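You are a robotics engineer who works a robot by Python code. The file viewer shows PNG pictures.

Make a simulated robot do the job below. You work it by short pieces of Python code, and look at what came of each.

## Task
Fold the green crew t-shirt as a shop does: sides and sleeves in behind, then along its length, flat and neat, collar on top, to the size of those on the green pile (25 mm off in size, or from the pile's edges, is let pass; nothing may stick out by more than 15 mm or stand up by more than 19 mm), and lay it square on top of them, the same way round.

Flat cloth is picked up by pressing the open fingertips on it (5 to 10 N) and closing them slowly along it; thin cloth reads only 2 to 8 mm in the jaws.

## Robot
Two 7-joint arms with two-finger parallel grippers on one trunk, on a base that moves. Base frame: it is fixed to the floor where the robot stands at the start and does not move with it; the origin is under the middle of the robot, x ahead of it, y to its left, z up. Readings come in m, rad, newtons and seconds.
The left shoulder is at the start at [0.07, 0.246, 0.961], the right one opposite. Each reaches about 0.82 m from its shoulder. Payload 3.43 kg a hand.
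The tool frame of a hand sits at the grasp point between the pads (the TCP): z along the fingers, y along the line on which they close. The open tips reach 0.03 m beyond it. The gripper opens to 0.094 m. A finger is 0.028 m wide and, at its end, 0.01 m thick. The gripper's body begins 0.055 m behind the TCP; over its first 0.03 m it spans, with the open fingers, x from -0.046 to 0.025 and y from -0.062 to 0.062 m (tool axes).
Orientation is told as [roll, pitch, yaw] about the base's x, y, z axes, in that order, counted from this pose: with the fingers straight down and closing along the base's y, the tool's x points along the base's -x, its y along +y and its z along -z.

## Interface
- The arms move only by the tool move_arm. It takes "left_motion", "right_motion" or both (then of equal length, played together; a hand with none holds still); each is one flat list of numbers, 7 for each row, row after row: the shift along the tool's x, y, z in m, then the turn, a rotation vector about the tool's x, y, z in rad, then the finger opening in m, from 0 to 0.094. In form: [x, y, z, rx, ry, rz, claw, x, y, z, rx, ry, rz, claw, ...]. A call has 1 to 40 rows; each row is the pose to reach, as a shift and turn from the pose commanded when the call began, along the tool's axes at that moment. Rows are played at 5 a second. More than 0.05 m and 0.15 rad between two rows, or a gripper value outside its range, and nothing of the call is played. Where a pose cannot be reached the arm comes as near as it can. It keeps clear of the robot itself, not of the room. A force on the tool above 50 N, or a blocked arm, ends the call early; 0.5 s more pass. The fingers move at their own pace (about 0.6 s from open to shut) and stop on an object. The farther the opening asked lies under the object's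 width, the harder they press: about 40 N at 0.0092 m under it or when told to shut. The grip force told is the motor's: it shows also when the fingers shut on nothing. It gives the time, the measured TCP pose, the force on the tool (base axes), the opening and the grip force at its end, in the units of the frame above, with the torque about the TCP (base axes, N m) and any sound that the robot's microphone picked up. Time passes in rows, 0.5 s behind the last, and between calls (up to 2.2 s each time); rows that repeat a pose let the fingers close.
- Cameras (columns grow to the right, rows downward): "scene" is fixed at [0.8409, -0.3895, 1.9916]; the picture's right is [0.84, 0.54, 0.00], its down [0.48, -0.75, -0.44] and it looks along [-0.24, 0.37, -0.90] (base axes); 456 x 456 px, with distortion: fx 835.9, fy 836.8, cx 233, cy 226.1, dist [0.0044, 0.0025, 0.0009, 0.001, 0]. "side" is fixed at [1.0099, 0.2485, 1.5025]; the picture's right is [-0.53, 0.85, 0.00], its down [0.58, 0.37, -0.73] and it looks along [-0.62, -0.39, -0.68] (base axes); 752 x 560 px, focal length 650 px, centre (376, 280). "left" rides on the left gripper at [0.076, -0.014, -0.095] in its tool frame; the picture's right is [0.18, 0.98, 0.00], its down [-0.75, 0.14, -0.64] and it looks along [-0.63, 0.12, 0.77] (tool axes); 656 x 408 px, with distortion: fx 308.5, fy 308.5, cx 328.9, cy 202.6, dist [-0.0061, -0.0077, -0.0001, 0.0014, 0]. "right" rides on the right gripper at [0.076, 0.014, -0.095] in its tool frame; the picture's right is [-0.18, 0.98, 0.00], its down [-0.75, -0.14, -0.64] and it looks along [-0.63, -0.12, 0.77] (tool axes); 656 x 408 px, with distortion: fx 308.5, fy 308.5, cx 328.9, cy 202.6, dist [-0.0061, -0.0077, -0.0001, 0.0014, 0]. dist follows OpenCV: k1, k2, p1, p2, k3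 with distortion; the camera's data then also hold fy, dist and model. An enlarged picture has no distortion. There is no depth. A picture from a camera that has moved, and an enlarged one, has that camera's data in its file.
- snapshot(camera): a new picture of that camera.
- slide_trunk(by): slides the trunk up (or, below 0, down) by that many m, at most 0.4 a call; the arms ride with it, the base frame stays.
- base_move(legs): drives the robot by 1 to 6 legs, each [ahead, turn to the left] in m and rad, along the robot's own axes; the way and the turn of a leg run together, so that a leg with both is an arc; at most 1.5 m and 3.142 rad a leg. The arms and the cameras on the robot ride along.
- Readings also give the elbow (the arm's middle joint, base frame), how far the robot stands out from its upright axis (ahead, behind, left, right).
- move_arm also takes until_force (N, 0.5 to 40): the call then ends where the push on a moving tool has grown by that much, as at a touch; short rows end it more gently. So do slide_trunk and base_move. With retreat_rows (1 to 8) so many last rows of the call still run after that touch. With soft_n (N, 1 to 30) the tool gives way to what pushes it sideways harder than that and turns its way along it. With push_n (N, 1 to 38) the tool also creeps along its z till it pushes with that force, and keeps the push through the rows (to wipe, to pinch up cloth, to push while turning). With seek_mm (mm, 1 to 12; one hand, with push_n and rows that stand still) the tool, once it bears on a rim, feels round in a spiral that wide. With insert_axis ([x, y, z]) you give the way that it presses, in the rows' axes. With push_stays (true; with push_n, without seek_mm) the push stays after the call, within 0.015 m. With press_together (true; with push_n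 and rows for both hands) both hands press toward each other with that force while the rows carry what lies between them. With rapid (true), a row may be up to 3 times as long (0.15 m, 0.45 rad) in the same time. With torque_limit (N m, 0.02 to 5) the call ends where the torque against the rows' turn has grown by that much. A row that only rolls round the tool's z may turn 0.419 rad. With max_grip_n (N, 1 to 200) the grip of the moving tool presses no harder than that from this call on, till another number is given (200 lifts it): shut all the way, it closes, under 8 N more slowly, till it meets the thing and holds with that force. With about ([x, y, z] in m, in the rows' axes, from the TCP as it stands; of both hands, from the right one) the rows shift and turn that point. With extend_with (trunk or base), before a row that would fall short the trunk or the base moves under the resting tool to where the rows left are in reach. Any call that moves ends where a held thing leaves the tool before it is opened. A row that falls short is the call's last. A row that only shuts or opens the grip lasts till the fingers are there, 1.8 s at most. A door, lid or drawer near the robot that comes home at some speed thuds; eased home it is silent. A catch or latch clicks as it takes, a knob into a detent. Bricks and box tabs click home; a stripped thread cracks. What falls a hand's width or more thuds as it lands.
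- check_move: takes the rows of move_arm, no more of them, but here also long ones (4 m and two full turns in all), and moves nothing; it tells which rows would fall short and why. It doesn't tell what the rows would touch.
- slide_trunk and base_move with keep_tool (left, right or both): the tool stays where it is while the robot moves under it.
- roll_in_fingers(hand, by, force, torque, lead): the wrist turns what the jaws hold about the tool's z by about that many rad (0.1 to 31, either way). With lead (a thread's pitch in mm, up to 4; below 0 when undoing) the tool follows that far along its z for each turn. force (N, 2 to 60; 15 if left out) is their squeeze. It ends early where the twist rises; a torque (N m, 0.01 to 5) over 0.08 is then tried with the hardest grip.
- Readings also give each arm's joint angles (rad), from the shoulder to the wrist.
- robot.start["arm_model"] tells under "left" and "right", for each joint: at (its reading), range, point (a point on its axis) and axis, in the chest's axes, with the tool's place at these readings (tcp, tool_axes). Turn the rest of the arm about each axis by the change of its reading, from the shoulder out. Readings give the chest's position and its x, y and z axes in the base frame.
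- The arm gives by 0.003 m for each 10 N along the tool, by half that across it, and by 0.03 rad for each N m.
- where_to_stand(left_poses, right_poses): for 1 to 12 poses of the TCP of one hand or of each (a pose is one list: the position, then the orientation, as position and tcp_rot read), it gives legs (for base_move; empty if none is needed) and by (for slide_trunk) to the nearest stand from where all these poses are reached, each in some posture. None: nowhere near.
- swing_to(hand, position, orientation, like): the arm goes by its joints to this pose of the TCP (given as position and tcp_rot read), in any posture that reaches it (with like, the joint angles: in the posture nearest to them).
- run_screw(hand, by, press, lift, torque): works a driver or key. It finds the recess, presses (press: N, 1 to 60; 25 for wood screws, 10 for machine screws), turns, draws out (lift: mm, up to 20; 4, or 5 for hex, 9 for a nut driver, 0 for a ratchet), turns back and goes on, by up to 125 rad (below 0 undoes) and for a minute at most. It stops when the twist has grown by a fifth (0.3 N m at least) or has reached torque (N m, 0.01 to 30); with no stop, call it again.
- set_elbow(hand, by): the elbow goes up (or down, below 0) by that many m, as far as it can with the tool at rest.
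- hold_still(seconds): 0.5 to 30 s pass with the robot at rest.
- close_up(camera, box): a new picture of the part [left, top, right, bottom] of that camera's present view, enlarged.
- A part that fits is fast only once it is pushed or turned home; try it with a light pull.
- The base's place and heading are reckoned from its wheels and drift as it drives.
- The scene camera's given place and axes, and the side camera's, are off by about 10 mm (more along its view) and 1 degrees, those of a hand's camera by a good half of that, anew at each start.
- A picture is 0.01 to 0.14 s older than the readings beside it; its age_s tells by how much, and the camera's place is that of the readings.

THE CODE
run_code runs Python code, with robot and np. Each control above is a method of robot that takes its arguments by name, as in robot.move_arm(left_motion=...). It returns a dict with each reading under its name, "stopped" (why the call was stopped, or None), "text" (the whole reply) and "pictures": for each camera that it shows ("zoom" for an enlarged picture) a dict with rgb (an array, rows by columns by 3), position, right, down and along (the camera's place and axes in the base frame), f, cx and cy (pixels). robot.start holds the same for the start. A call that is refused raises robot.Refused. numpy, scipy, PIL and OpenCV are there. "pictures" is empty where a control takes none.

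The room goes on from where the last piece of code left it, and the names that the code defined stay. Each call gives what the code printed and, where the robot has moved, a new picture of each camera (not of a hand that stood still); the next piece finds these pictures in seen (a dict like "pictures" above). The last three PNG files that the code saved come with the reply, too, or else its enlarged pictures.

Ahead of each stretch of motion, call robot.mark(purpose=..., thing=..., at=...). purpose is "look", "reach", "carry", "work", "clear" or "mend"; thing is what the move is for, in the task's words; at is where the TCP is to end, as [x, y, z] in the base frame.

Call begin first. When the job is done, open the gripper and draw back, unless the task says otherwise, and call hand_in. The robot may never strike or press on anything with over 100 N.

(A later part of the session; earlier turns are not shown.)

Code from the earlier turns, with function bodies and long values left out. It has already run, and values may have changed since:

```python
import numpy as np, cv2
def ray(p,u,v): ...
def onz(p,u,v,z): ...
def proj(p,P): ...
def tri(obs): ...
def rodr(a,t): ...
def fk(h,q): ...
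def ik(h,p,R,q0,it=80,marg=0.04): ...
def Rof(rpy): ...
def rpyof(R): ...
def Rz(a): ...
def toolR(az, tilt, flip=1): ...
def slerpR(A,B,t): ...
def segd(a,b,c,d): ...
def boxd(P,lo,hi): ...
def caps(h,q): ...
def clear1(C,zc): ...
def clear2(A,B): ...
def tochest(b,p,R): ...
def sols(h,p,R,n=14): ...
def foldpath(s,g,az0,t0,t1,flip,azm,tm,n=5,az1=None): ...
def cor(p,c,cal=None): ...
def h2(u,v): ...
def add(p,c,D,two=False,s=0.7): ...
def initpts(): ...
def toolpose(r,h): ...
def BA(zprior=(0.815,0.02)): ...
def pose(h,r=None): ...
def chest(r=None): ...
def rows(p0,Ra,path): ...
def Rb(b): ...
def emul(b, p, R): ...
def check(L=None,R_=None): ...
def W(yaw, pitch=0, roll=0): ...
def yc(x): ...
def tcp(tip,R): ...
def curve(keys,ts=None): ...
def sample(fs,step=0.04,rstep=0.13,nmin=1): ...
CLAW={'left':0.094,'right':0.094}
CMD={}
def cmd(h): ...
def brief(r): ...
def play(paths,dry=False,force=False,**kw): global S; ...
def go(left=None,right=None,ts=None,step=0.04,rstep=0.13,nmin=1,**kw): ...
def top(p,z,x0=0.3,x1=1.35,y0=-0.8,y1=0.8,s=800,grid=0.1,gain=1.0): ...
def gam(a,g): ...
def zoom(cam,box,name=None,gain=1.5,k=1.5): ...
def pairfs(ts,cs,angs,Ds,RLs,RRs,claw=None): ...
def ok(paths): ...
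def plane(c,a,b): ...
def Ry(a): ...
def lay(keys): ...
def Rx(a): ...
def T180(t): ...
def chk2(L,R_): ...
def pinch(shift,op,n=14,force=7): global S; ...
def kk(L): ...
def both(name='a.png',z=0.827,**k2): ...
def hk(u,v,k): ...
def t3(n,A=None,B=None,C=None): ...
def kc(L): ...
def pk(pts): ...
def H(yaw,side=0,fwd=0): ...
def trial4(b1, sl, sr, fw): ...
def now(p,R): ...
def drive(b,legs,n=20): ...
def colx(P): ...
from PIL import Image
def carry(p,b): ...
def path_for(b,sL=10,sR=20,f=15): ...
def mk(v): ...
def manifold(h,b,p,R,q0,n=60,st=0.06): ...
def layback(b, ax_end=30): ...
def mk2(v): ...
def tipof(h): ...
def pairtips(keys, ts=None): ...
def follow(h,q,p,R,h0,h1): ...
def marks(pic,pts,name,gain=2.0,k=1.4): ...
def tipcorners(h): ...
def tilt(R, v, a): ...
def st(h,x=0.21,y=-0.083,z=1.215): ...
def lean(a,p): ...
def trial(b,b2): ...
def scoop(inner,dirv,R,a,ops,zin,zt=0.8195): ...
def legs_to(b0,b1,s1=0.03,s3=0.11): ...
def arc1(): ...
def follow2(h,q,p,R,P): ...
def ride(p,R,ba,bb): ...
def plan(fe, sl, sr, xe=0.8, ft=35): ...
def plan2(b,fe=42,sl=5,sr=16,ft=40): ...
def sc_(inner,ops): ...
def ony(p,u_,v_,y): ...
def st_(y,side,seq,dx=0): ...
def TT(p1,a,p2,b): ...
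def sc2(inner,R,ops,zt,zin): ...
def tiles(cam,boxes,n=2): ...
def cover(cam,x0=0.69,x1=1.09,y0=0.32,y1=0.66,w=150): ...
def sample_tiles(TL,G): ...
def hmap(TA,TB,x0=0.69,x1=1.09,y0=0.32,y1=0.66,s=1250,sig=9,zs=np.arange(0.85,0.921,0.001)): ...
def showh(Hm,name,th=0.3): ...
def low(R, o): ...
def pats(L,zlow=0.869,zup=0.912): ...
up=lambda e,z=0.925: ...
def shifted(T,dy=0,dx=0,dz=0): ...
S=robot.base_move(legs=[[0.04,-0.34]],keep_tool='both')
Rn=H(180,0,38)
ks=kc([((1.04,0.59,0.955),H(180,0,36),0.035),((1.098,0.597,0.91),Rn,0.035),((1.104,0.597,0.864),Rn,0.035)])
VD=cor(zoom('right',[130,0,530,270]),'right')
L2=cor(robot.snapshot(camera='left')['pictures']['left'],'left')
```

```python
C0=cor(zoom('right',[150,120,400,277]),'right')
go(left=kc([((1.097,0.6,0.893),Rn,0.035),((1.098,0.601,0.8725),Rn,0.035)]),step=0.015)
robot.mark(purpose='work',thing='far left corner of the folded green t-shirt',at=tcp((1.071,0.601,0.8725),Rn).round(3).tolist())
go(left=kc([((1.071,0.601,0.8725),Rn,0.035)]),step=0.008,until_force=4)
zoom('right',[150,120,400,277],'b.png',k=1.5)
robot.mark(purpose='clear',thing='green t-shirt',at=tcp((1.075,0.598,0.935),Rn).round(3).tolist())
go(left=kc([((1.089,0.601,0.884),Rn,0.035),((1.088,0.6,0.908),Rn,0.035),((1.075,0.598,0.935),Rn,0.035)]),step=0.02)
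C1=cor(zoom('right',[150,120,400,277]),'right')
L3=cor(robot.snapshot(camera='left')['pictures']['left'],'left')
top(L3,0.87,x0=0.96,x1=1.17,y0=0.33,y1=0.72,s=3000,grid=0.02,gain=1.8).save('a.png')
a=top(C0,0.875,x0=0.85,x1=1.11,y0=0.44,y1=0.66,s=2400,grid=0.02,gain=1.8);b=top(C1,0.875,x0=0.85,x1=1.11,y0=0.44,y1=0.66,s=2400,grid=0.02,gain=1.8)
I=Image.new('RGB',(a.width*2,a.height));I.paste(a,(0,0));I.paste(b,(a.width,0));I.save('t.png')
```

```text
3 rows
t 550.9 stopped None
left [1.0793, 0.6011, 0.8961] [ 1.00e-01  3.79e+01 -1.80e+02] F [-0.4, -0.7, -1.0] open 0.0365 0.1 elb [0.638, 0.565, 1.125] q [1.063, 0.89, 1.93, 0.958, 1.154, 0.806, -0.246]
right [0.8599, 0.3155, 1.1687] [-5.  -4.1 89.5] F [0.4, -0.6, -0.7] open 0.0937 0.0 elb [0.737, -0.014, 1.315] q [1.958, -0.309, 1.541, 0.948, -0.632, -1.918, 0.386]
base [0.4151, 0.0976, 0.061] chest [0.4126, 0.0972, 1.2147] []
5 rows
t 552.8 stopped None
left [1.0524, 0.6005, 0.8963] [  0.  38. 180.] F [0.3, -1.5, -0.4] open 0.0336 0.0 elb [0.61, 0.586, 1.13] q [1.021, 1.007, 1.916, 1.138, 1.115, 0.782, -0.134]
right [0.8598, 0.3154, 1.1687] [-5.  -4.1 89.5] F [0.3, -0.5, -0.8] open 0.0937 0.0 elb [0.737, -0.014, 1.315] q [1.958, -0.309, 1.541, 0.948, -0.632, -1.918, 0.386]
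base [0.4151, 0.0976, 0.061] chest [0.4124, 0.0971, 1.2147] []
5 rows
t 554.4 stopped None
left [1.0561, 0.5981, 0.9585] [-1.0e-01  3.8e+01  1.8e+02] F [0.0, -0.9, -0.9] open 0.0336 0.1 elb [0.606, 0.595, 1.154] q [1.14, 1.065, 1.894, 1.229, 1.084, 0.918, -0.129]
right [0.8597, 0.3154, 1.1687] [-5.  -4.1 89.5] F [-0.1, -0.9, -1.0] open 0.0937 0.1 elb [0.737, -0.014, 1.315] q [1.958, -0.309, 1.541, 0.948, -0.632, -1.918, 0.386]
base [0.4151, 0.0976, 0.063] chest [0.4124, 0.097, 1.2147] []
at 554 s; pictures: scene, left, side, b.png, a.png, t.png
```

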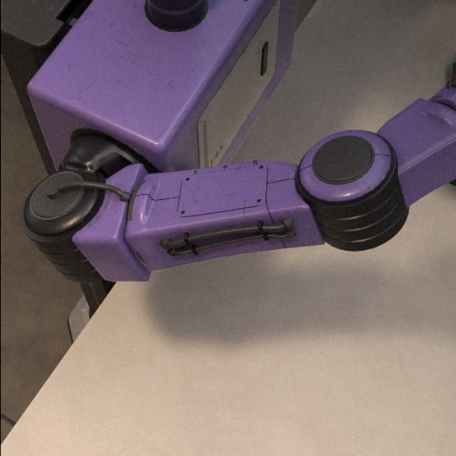

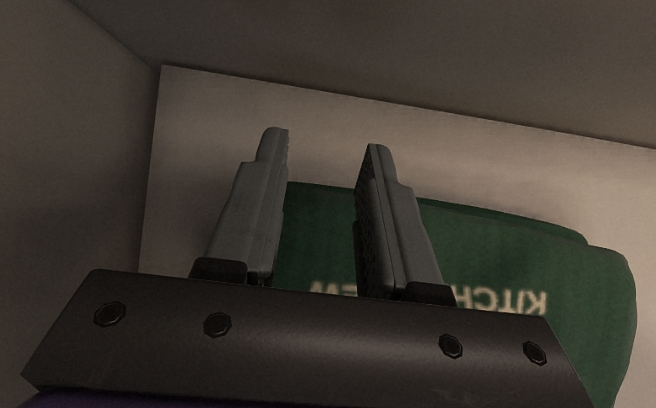

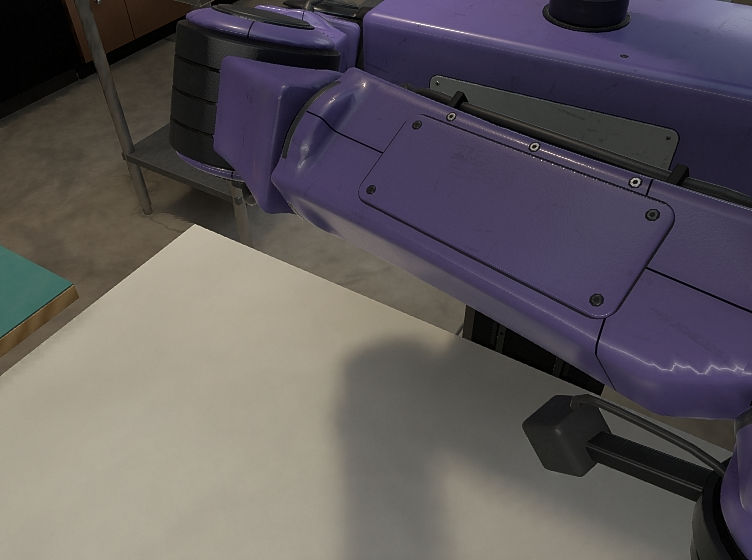

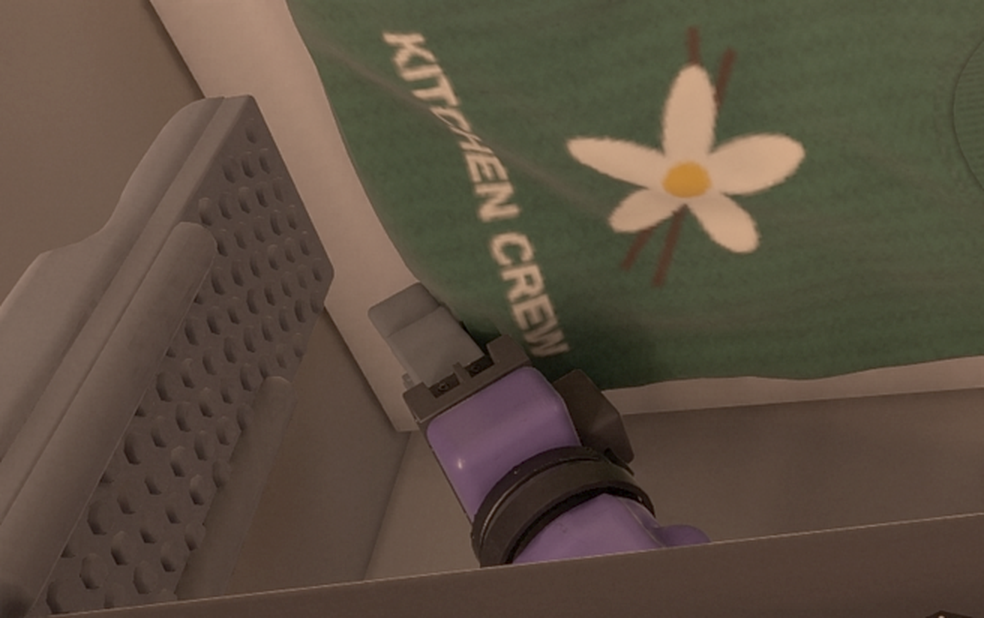

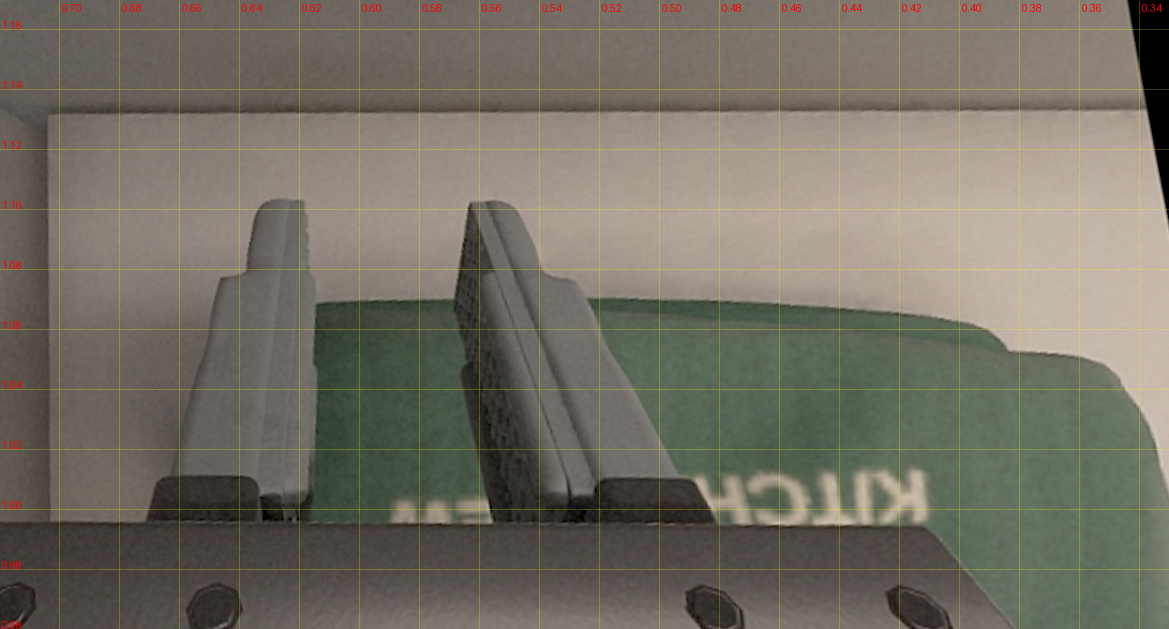

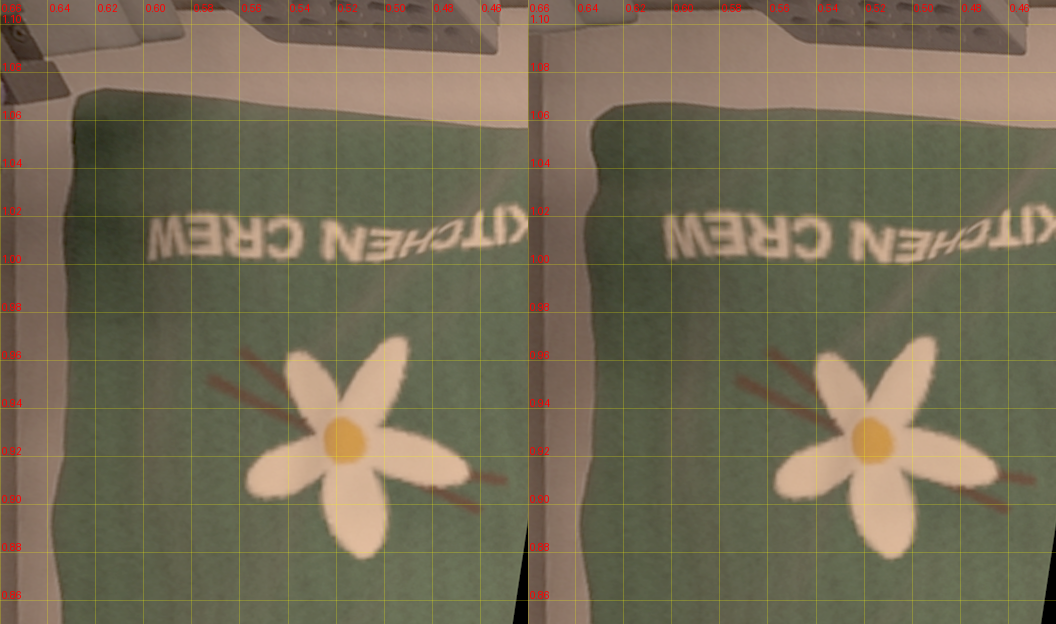

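```python
Rq=H(180,0,30)
robot.mark(purpose='clear',thing='green t-shirt',at=tcp((0.965,0.585,1.02),Rq).round(3).tolist())
go(left=kc([((1.03,0.592,0.985),H(180,0,35),0.065),((0.965,0.585,1.02),Rq,0.094)]))
L4=cor(robot.snapshot(camera='left')['pictures']['left'],'left');print(L4['position'])
top(L4,0.87,x0=0.76,x1=1.12,y0=0.30,y1=0.72,s=2800,grid=0.02,gain=1.8).save('t.png')
zoom('left',[170,0,420,290],'a.png',gain=2,k=1.5);
```

```text
5 rows
t 555.9 stopped None
left [0.9496, 0.5853, 1.0461] [-1.000e-01  3.010e+01  1.798e+02] F [0.4, -0.8, -0.4] open 0.094 0.1 elb [0.522, 0.632, 1.201] q [1.253, 1.415, 1.913, 1.716, 1.037, 1.29, -0.103]
right [0.8599, 0.3156, 1.1686] [-4.9 -4.1 89.5] F [-0.5, -0.8, -0.5] open 0.0937 0.0 elb [0.737, -0.014, 1.314] q [1.96, -0.309, 1.541, 0.946, -0.63, -1.92, 0.386]
base [0.4151, 0.0976, 0.061] chest [0.4126, 0.0973, 1.2139] []
[0.9747322  0.59463731 1.16562229]
at 556 s; pictures: scene, left, side, t.png, a.png
```

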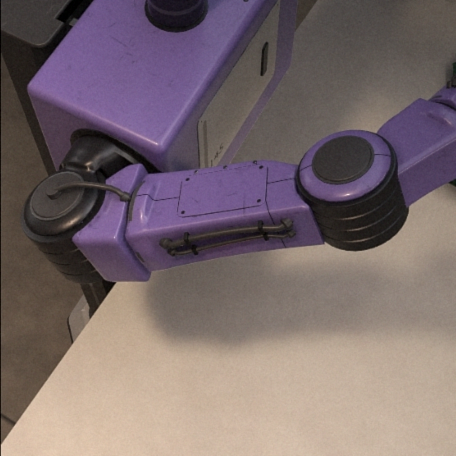

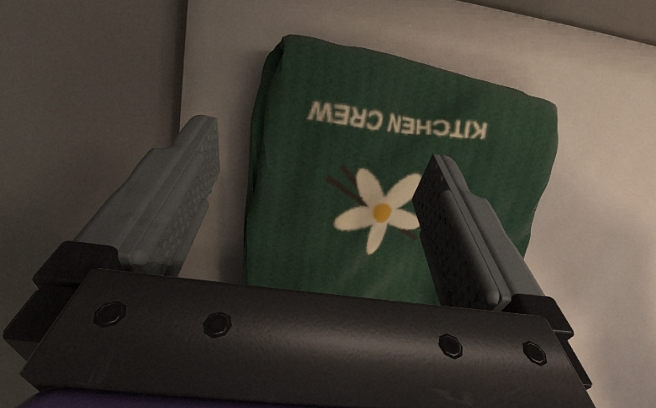

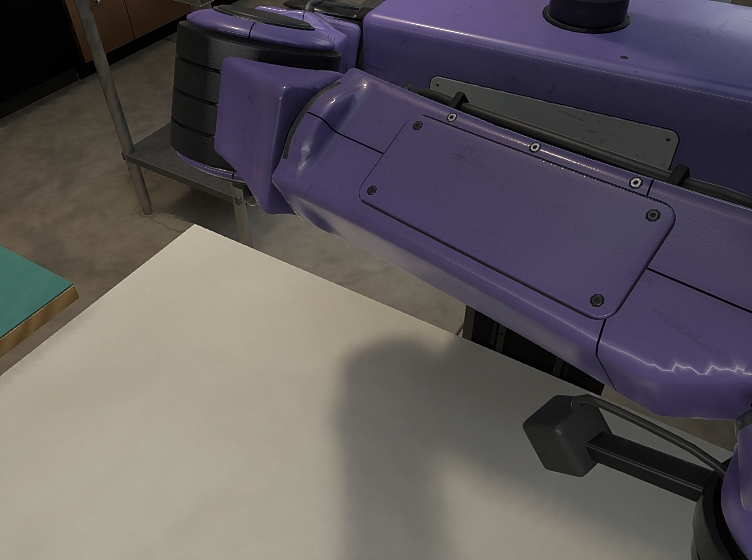

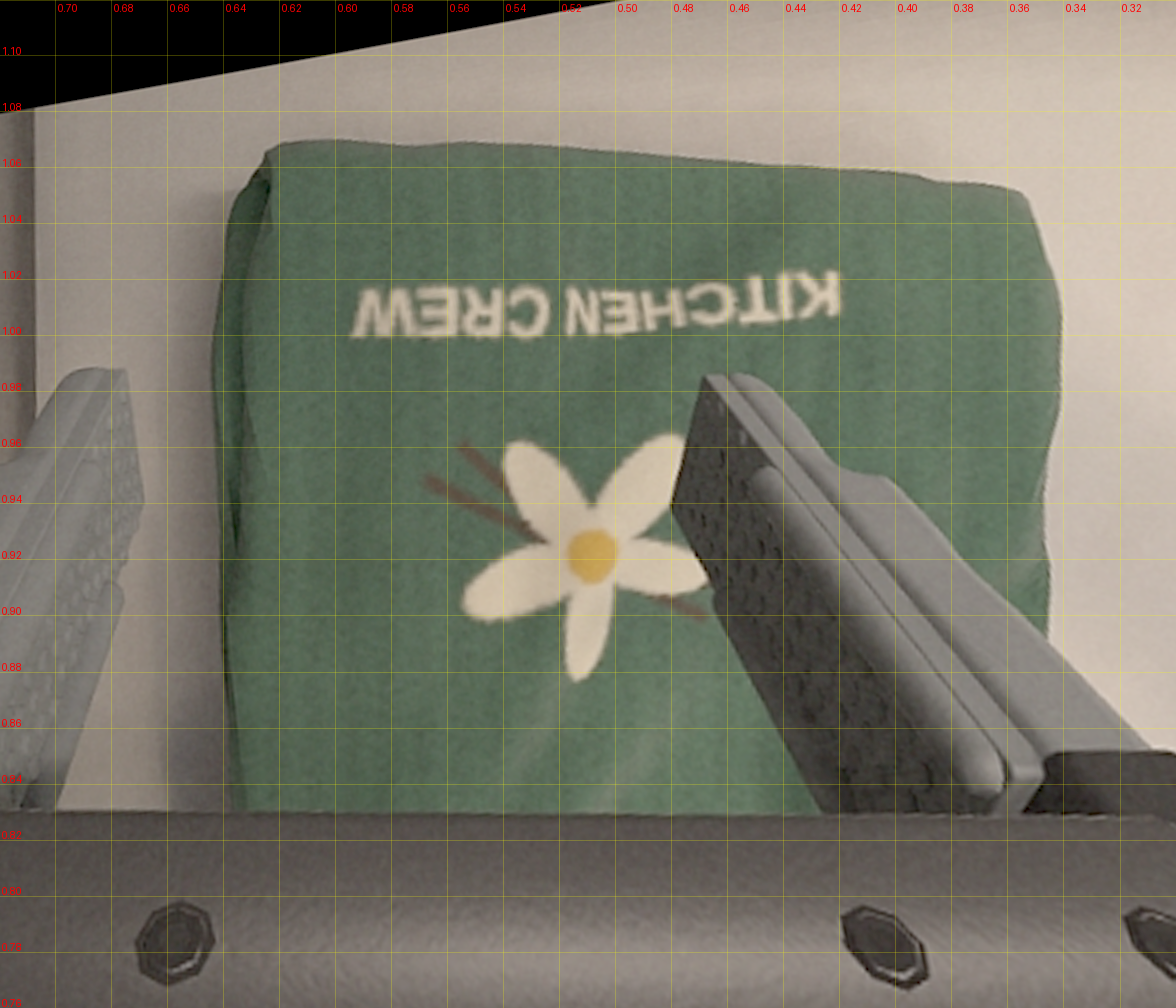

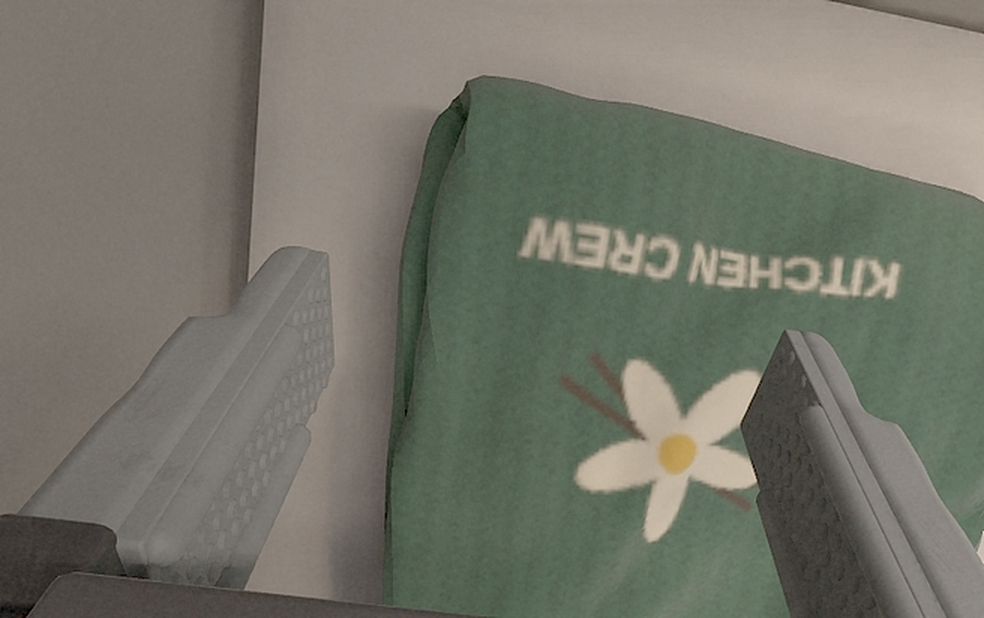

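```python
TB=tiles('right',cover('right'))
robot.mark(purpose='clear',thing='green t-shirt',at=tcp((0.785,0.315,1.16),H(90,4,5)).round(3).tolist())
go(left=kc([((0.94,0.565,1.11),H(180,0,30),0.094)]),right=kc([((0.785,0.315,1.16),H(90,4,5),0.094)]))
TA=tiles('right',cover('right'))
VE=cor(zoom('right',[100,0,500,270],'b.png',k=2),'right')
best=None
for dy in np.arange(-0.003,0.0031,0.0005):
    Zm,Q,X,Y=hmap(TA,shifted(TB,dy),x0=0.90,x1=1.03,y0=0.37,y1=0.61,s=1250,zs=np.arange(0.86,0.91,0.002))
    q=float(np.median(Q));print(round(dy,4),round(q,3),end='; ')
    if best is None or q>best[0]: best=(q,dy)
HM3=hmap(TA,shifted(TB,best[1]),sig=7,zs=np.arange(0.845,0.921,0.001));showh(HM3,'h.png',th=0.5)
Zm,Q,X,Y=HM3
m=(Q>0.8)&(X[:,None]<1.045)&(X[:,None]>0.76)&(Y[None]>0.365)&(Y[None]<0.595)
print(np.round((np.percentile(Zm[m],[1,5,25,50,75,95,99,99.9])-0.862)*1000,1))
```

```text
3 rows
t 557.1 stopped None
left [0.9238, 0.5651, 1.1364] [ -0.2  30.  179.8] F [0.1, -1.2, -0.4] open 0.094 0.1 elb [0.512, 0.635, 1.217] q [1.419, 1.456, 1.974, 1.822, 0.993, 1.576, -0.159]
right [0.7817, 0.3127, 1.1902] [-5.2 -4.2 90. ] F [0.9, -0.7, -0.9] open 0.0937 0.1 elb [0.732, -0.034, 1.346] q [2.068, -0.237, 1.583, 1.236, -0.564, -1.887, 0.585]
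base [0.4151, 0.0976, 0.063] chest [0.4121, 0.0971, 1.2146] []
-0.003 0.539; -0.0025 0.672; -0.002 0.802; -0.0015 0.901; -0.001 0.948; -0.0005 0.912; 0.0 0.801; 0.0005 0.673; 0.001 0.551; 0.0015 0.457; 0.002 0.373; 0.0025 0.301; 0.003 0.234; [-2.  2. 10. 16. 20. 25. 27. 28.]
at 557 s; pictures: scene, right, left, side, b.png, h.png
```

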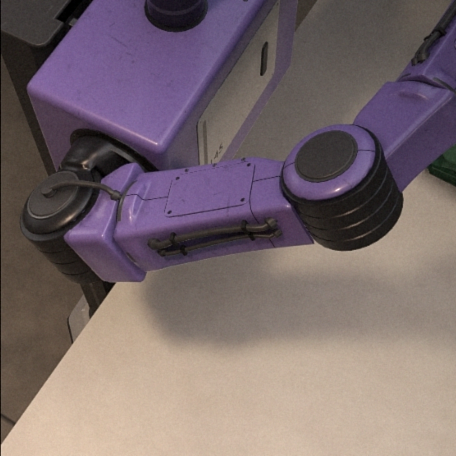

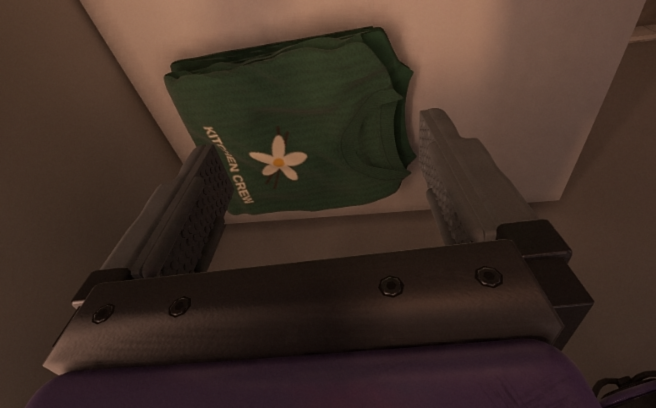

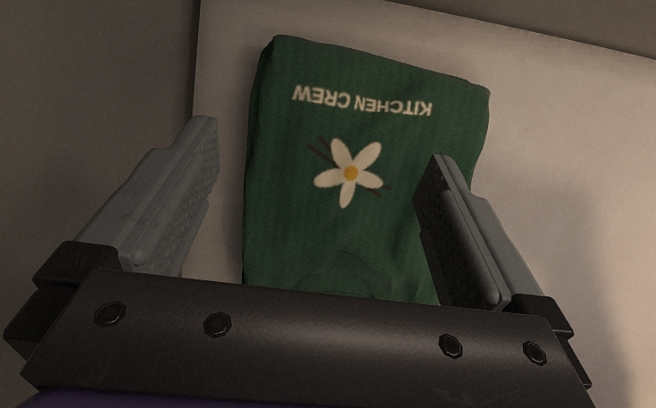

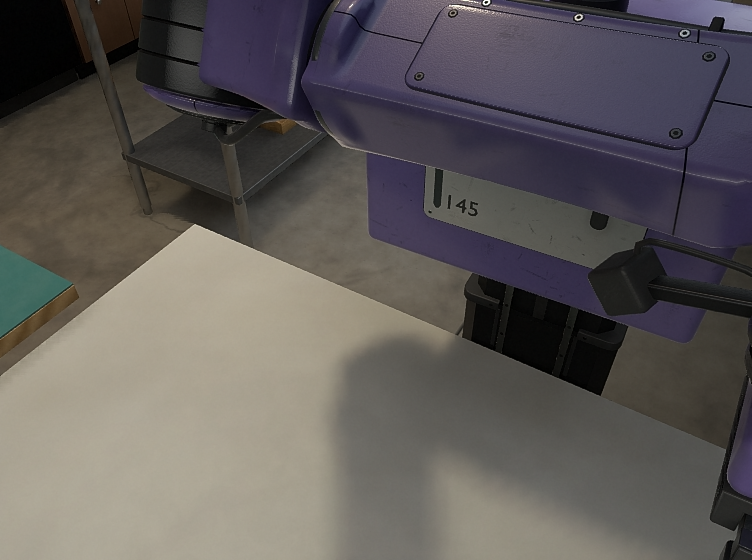

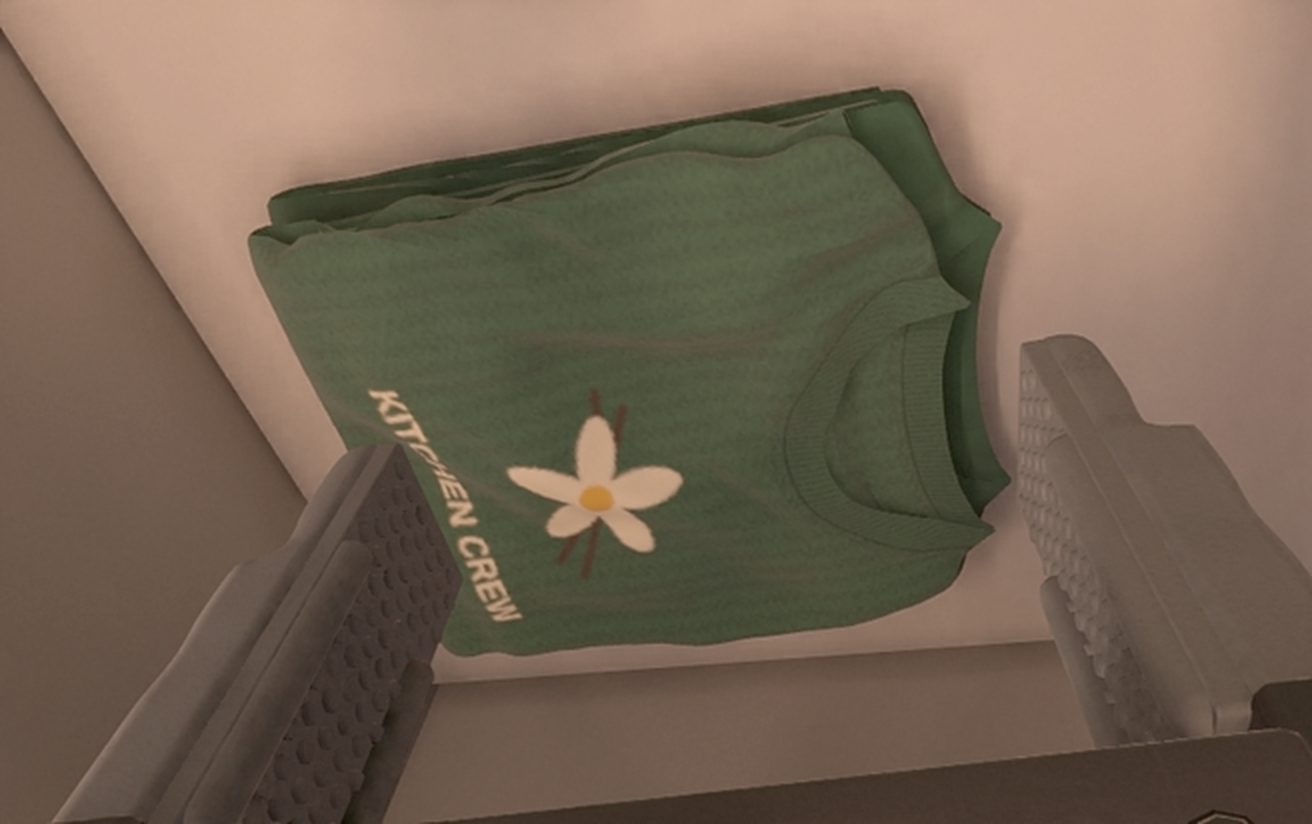

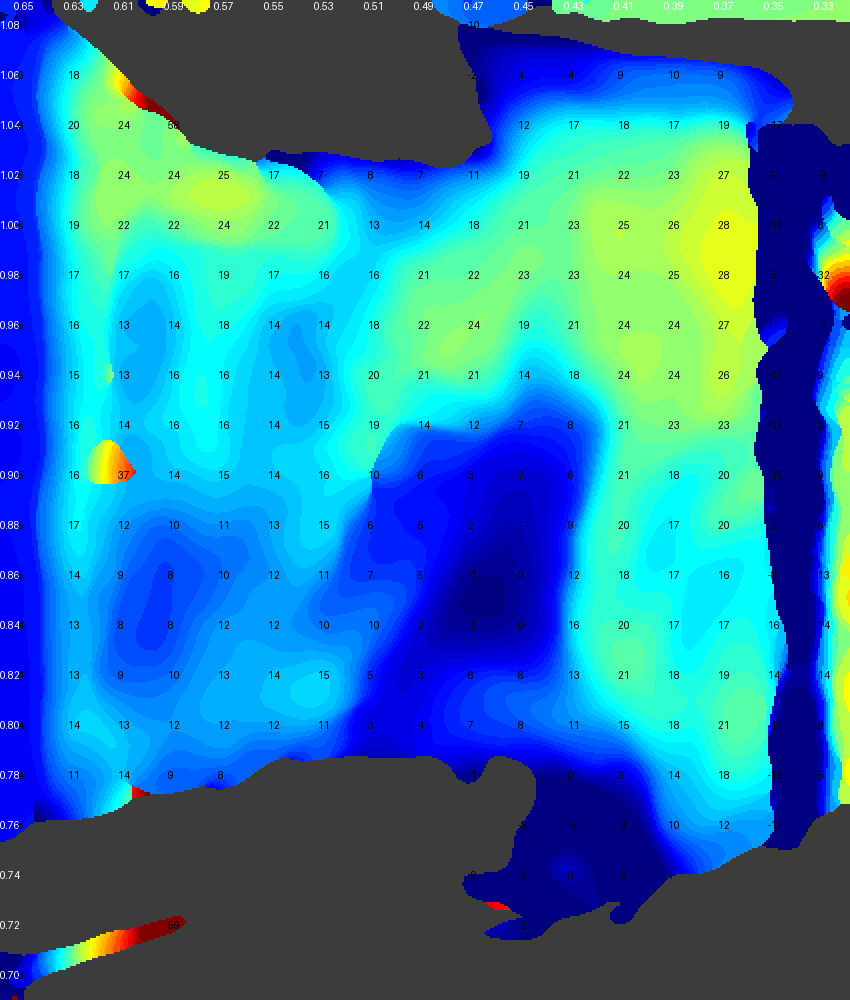

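```python
Rf=H(180,0,14);o=0.03
L=[(1.003,0.585,Rf,o),(0.962,0.478,Rf,o),(0.95,0.397,Rf,o),(1.0,0.397,Rf,o)]
first=kc([((0.985,0.58,0.98),H(180,0,19),0.05),((1.003,0.585,0.912),Rf,o)])
P=sample({'left':curve([(*cmd('left'),CLAW['left'])]+first,[0,0.62,1])})['left']+pats(L,zlow=0.8715,zup=0.91)
print(len(P),ok({'left':P}))
robot.mark(purpose='work',thing='top of the folded green t-shirt (pat flat)',at=np.round(P[-1][0],3).tolist())
play({'left':P})
```

```text
32 (True, 'every row is in reach')
32 rows
t 564.0 stopped None
left [0.9916, 0.3966, 0.9381] [  0.   14.  179.8] F [-1.1, -1.3, 0.0] open 0.0299 0.0 elb [0.654, 0.561, 1.149] q [1.223, 0.867, 1.784, 1.543, 0.75, 1.557, 0.161]
right [0.782, 0.3124, 1.1901] [-5.  -4.1 90. ] F [-0.3, -1.1, -0.6] open 0.0937 0.0 elb [0.732, -0.034, 1.346] q [2.066, -0.236, 1.583, 1.234, -0.562, -1.887, 0.585]
base [0.4151, 0.0976, 0.063] chest [0.4122, 0.0969, 1.2147] []
at 564 s; pictures: scene, left, side
```

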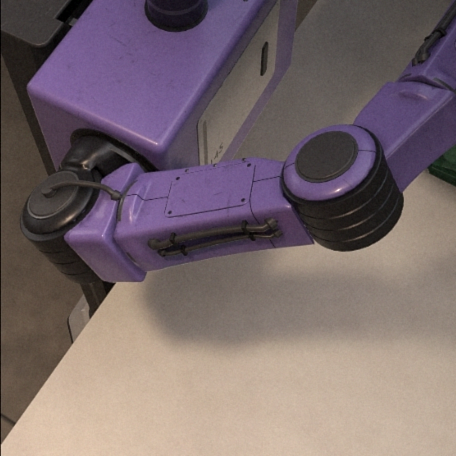

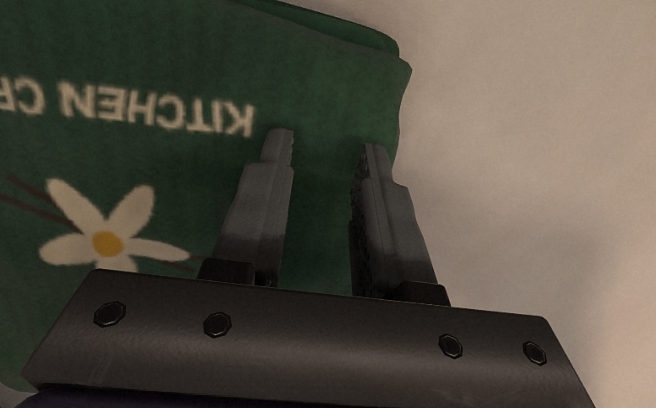

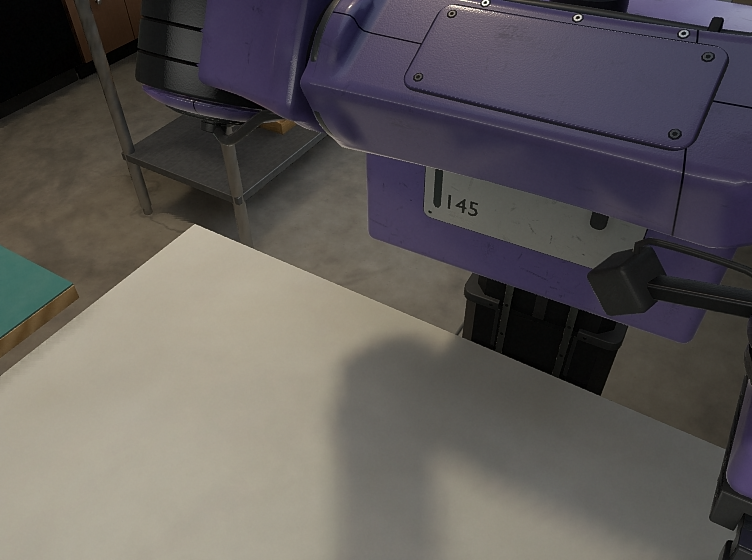

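```python
robot.mark(purpose='clear',thing='green t-shirt',at=tcp((0.925,0.52,1.12),H(180,0,24)).round(3).tolist())
go(left=kc([((1.003,0.42,0.98),H(180,0,17),0.06),((1.0,0.49,1.09),H(180,0,20),0.094)]))
TB=tiles('left',cover('left'));LB=cor(robot.snapshot(camera='left')['pictures']['left'],'left')
go(left=kc([((0.925,0.52,1.12),H(180,0,24),0.094)]))
TA=tiles('left',cover('left'));LA=cor(robot.snapshot(camera='left')['pictures']['left'],'left')
best=None
for dy in np.arange(-0.003,0.0031,0.0005):
    Zm,Q,X,Y=hmap(TA,shifted(TB,dy),x0=0.92,x1=1.04,y0=0.42,y1=0.61,s=1250,zs=np.arange(0.86,0.91,0.002))
    q=float(np.median(Q));print(round(dy,4),round(q,3),end='; ')
    if best is None or q>best[0]: best=(q,dy)
HM4=hmap(TA,shifted(TB,best[1]),sig=7,zs=np.arange(0.845,0.921,0.001));showh(HM4,'h.png',th=0.5)
VF=cor(zoom('right',[100,0,500,270],'b.png',k=2),'right')
a=top(VE,0.875,x0=0.68,x1=1.10,y0=0.30,y1=0.67,s=1900,grid=0.05,gain=1.8);b=top(VF,0.875,x0=0.68,x1=1.10,y0=0.30,y1=0.67,s=1900,grid=0.05,gain=1.8)
I=Image.new('RGB',(a.width*2,a.height));I.paste(a,(0,0));I.paste(b,(a.width,0));I.save('t.png')
```

```text
7 rows
t 565.8 stopped None
left [0.9898, 0.4902, 1.1186] [1.000e-01 1.970e+01 1.798e+02] F [-0.6, -1.4, 0.0] open 0.094 0.1 elb [0.617, 0.596, 1.217] q [1.529, 1.068, 1.855, 1.555, 0.841, 1.815, -0.164]
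right [0.7823, 0.3126, 1.19] [-5.  -4.1 90. ] F [-0.3, -1.0, -0.6] open 0.0937 0.1 elb [0.732, -0.034, 1.346] q [2.066, -0.236, 1.583, 1.236, -0.564, -1.887, 0.585]
base [0.4151, 0.0976, 0.061] chest [0.4125, 0.097, 1.2152] []
3 rows
t 567.0 stopped None
left [0.9129, 0.5199, 1.1474] [  0.   24.  179.8] F [0.1, -1.1, -0.5] open 0.094 0.1 elb [0.534, 0.63, 1.223] q [1.541, 1.377, 1.902, 1.868, 0.927, 1.785, -0.136]
right [0.7823, 0.3127, 1.19] [-5.  -4.1 90. ] F [0.2, -0.6, -0.7] open 0.0937 0.1 elb [0.732, -0.034, 1.346] q [2.066, -0.236, 1.583, 1.236, -0.564, -1.887, 0.585]
base [0.4151, 0.0976, 0.061] chest [0.4125, 0.0971, 1.2152] []
-0.003 0.333; -0.0025 0.446; -0.002 0.624; -0.0015 0.793; -0.001 0.876; -0.0005 0.831; 0.0 0.669; 0.0005 0.473; 0.001 0.327; 0.0015 0.253; 0.002 0.205; 0.0025 0.153; 0.003 0.106;
at 567 s; pictures: scene, left, side, h.png, b.png, t.png
```

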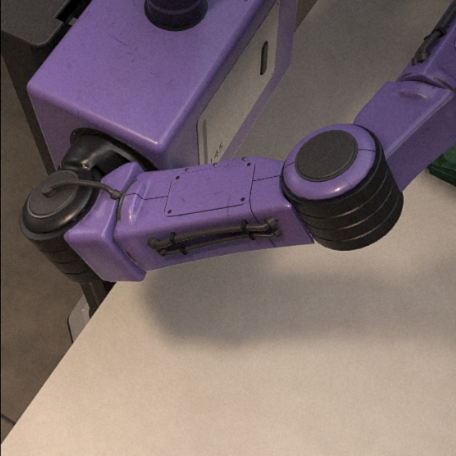

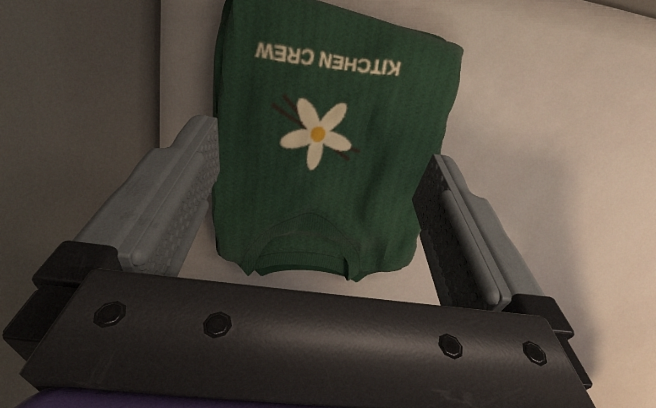

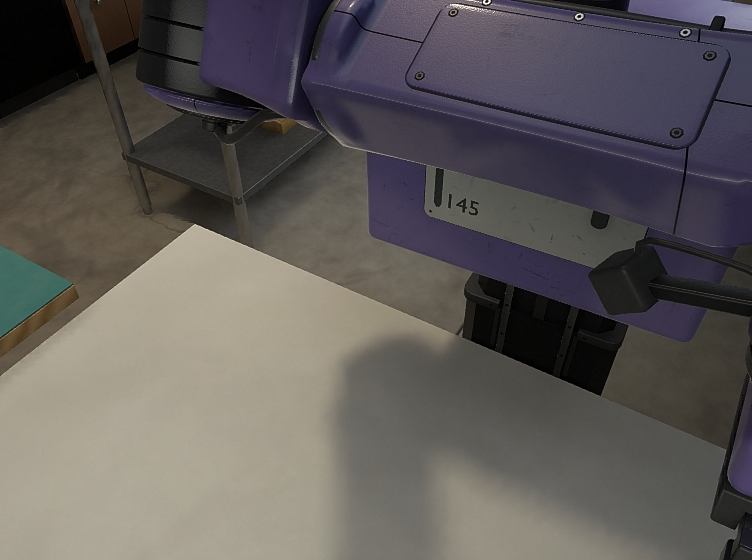

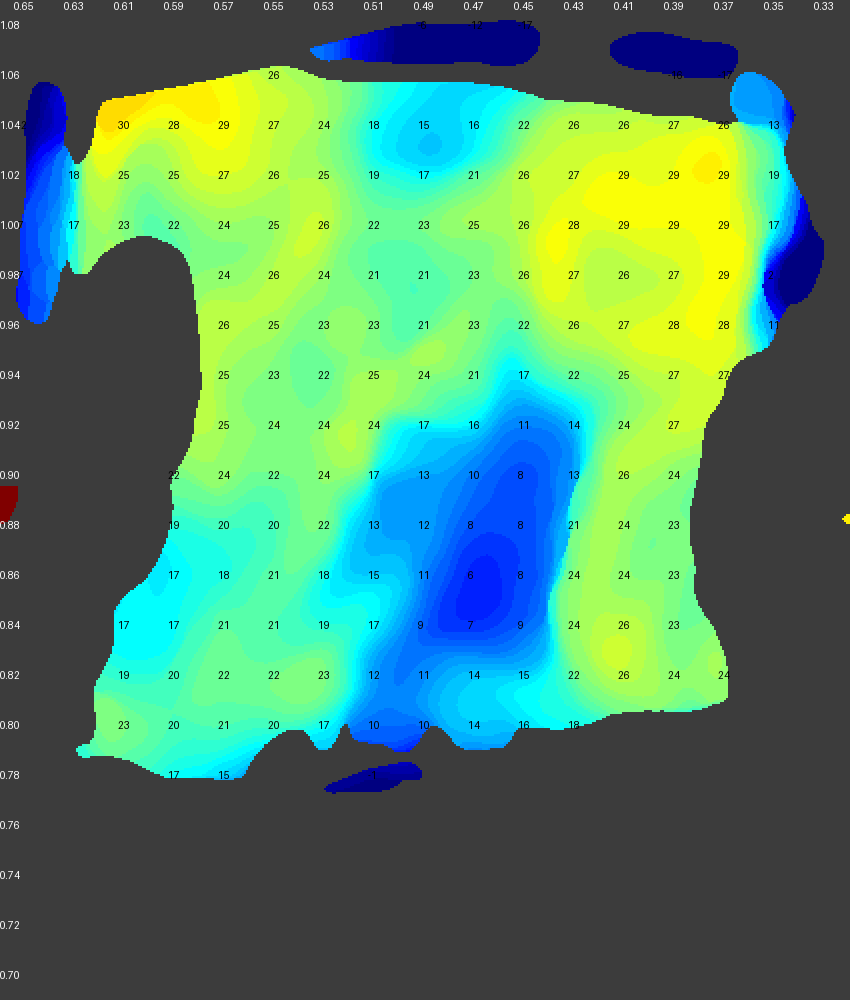

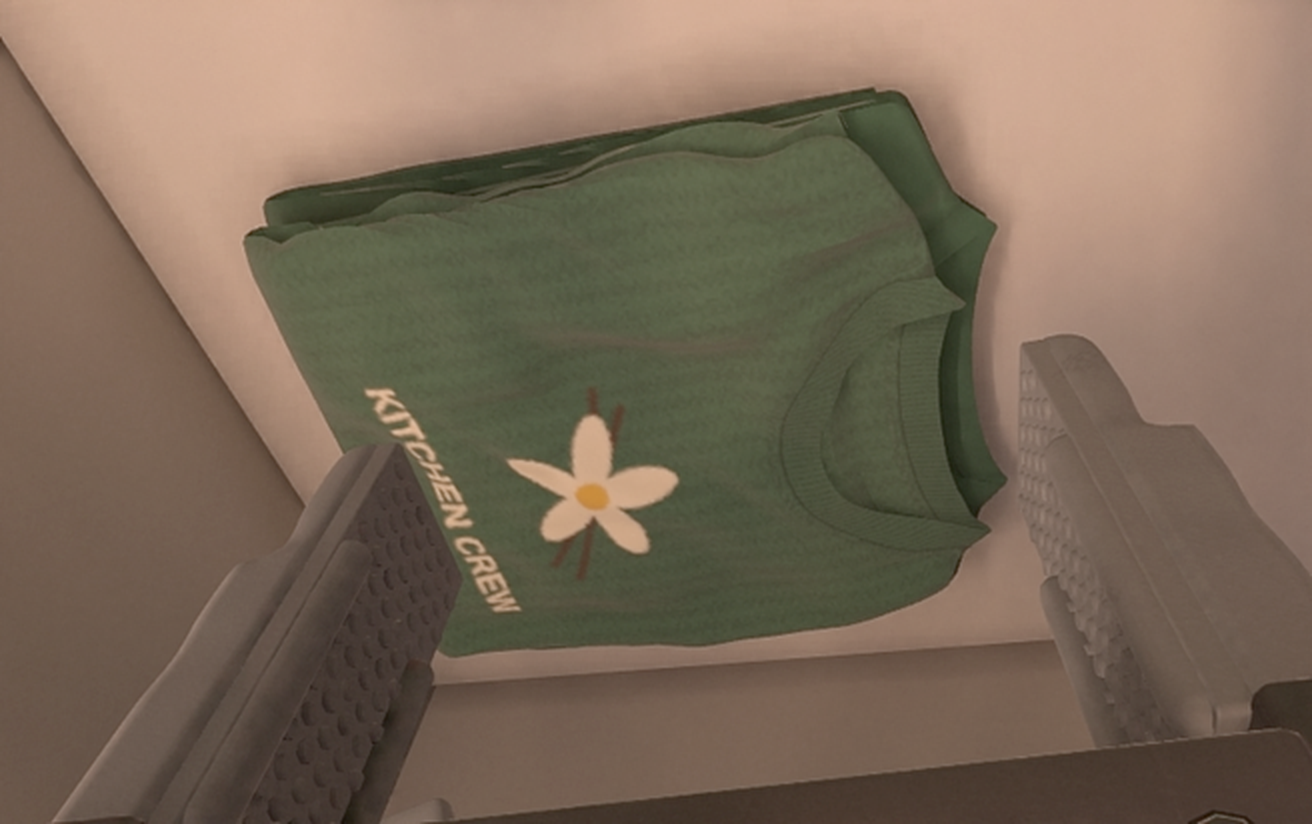

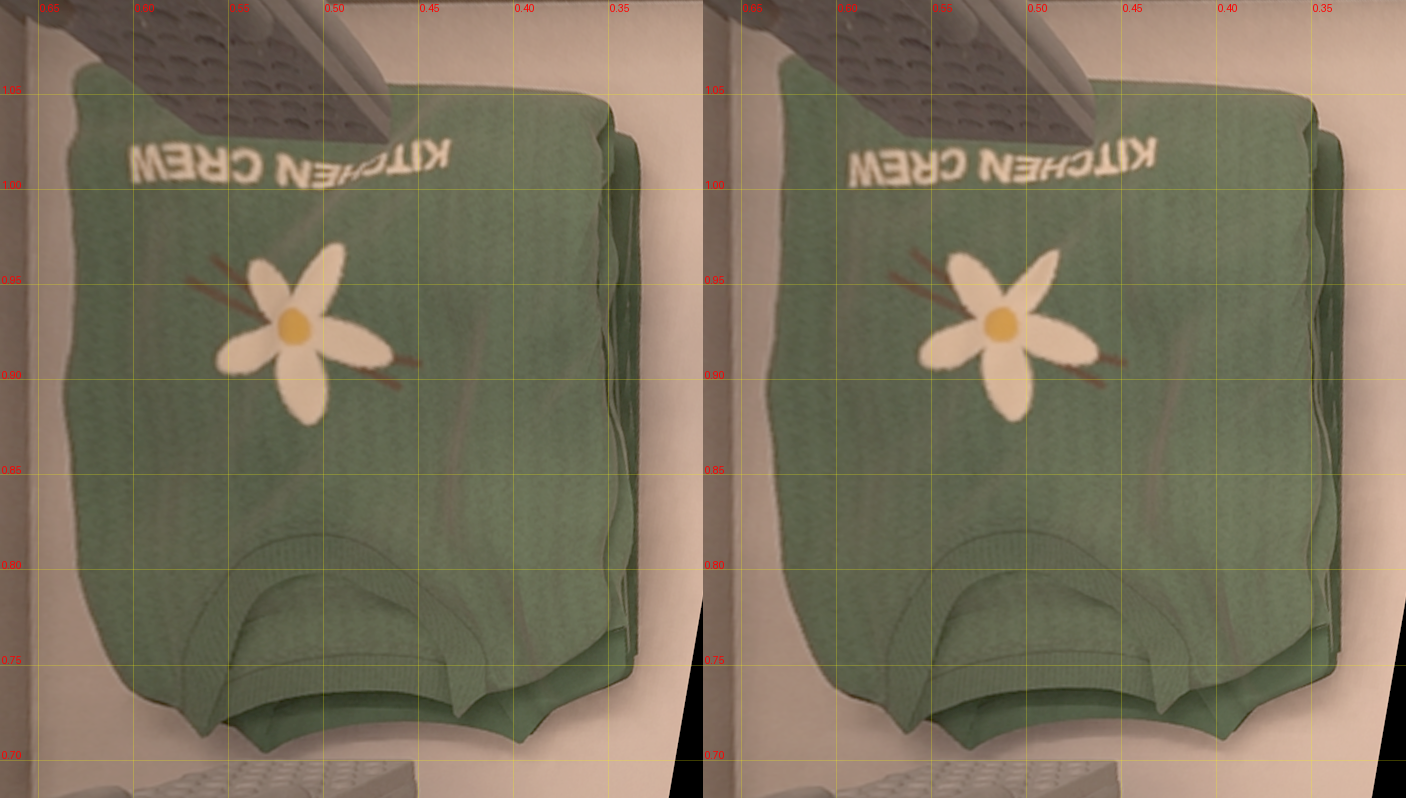

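Request:
hand_in()

```text
Handed in.
```

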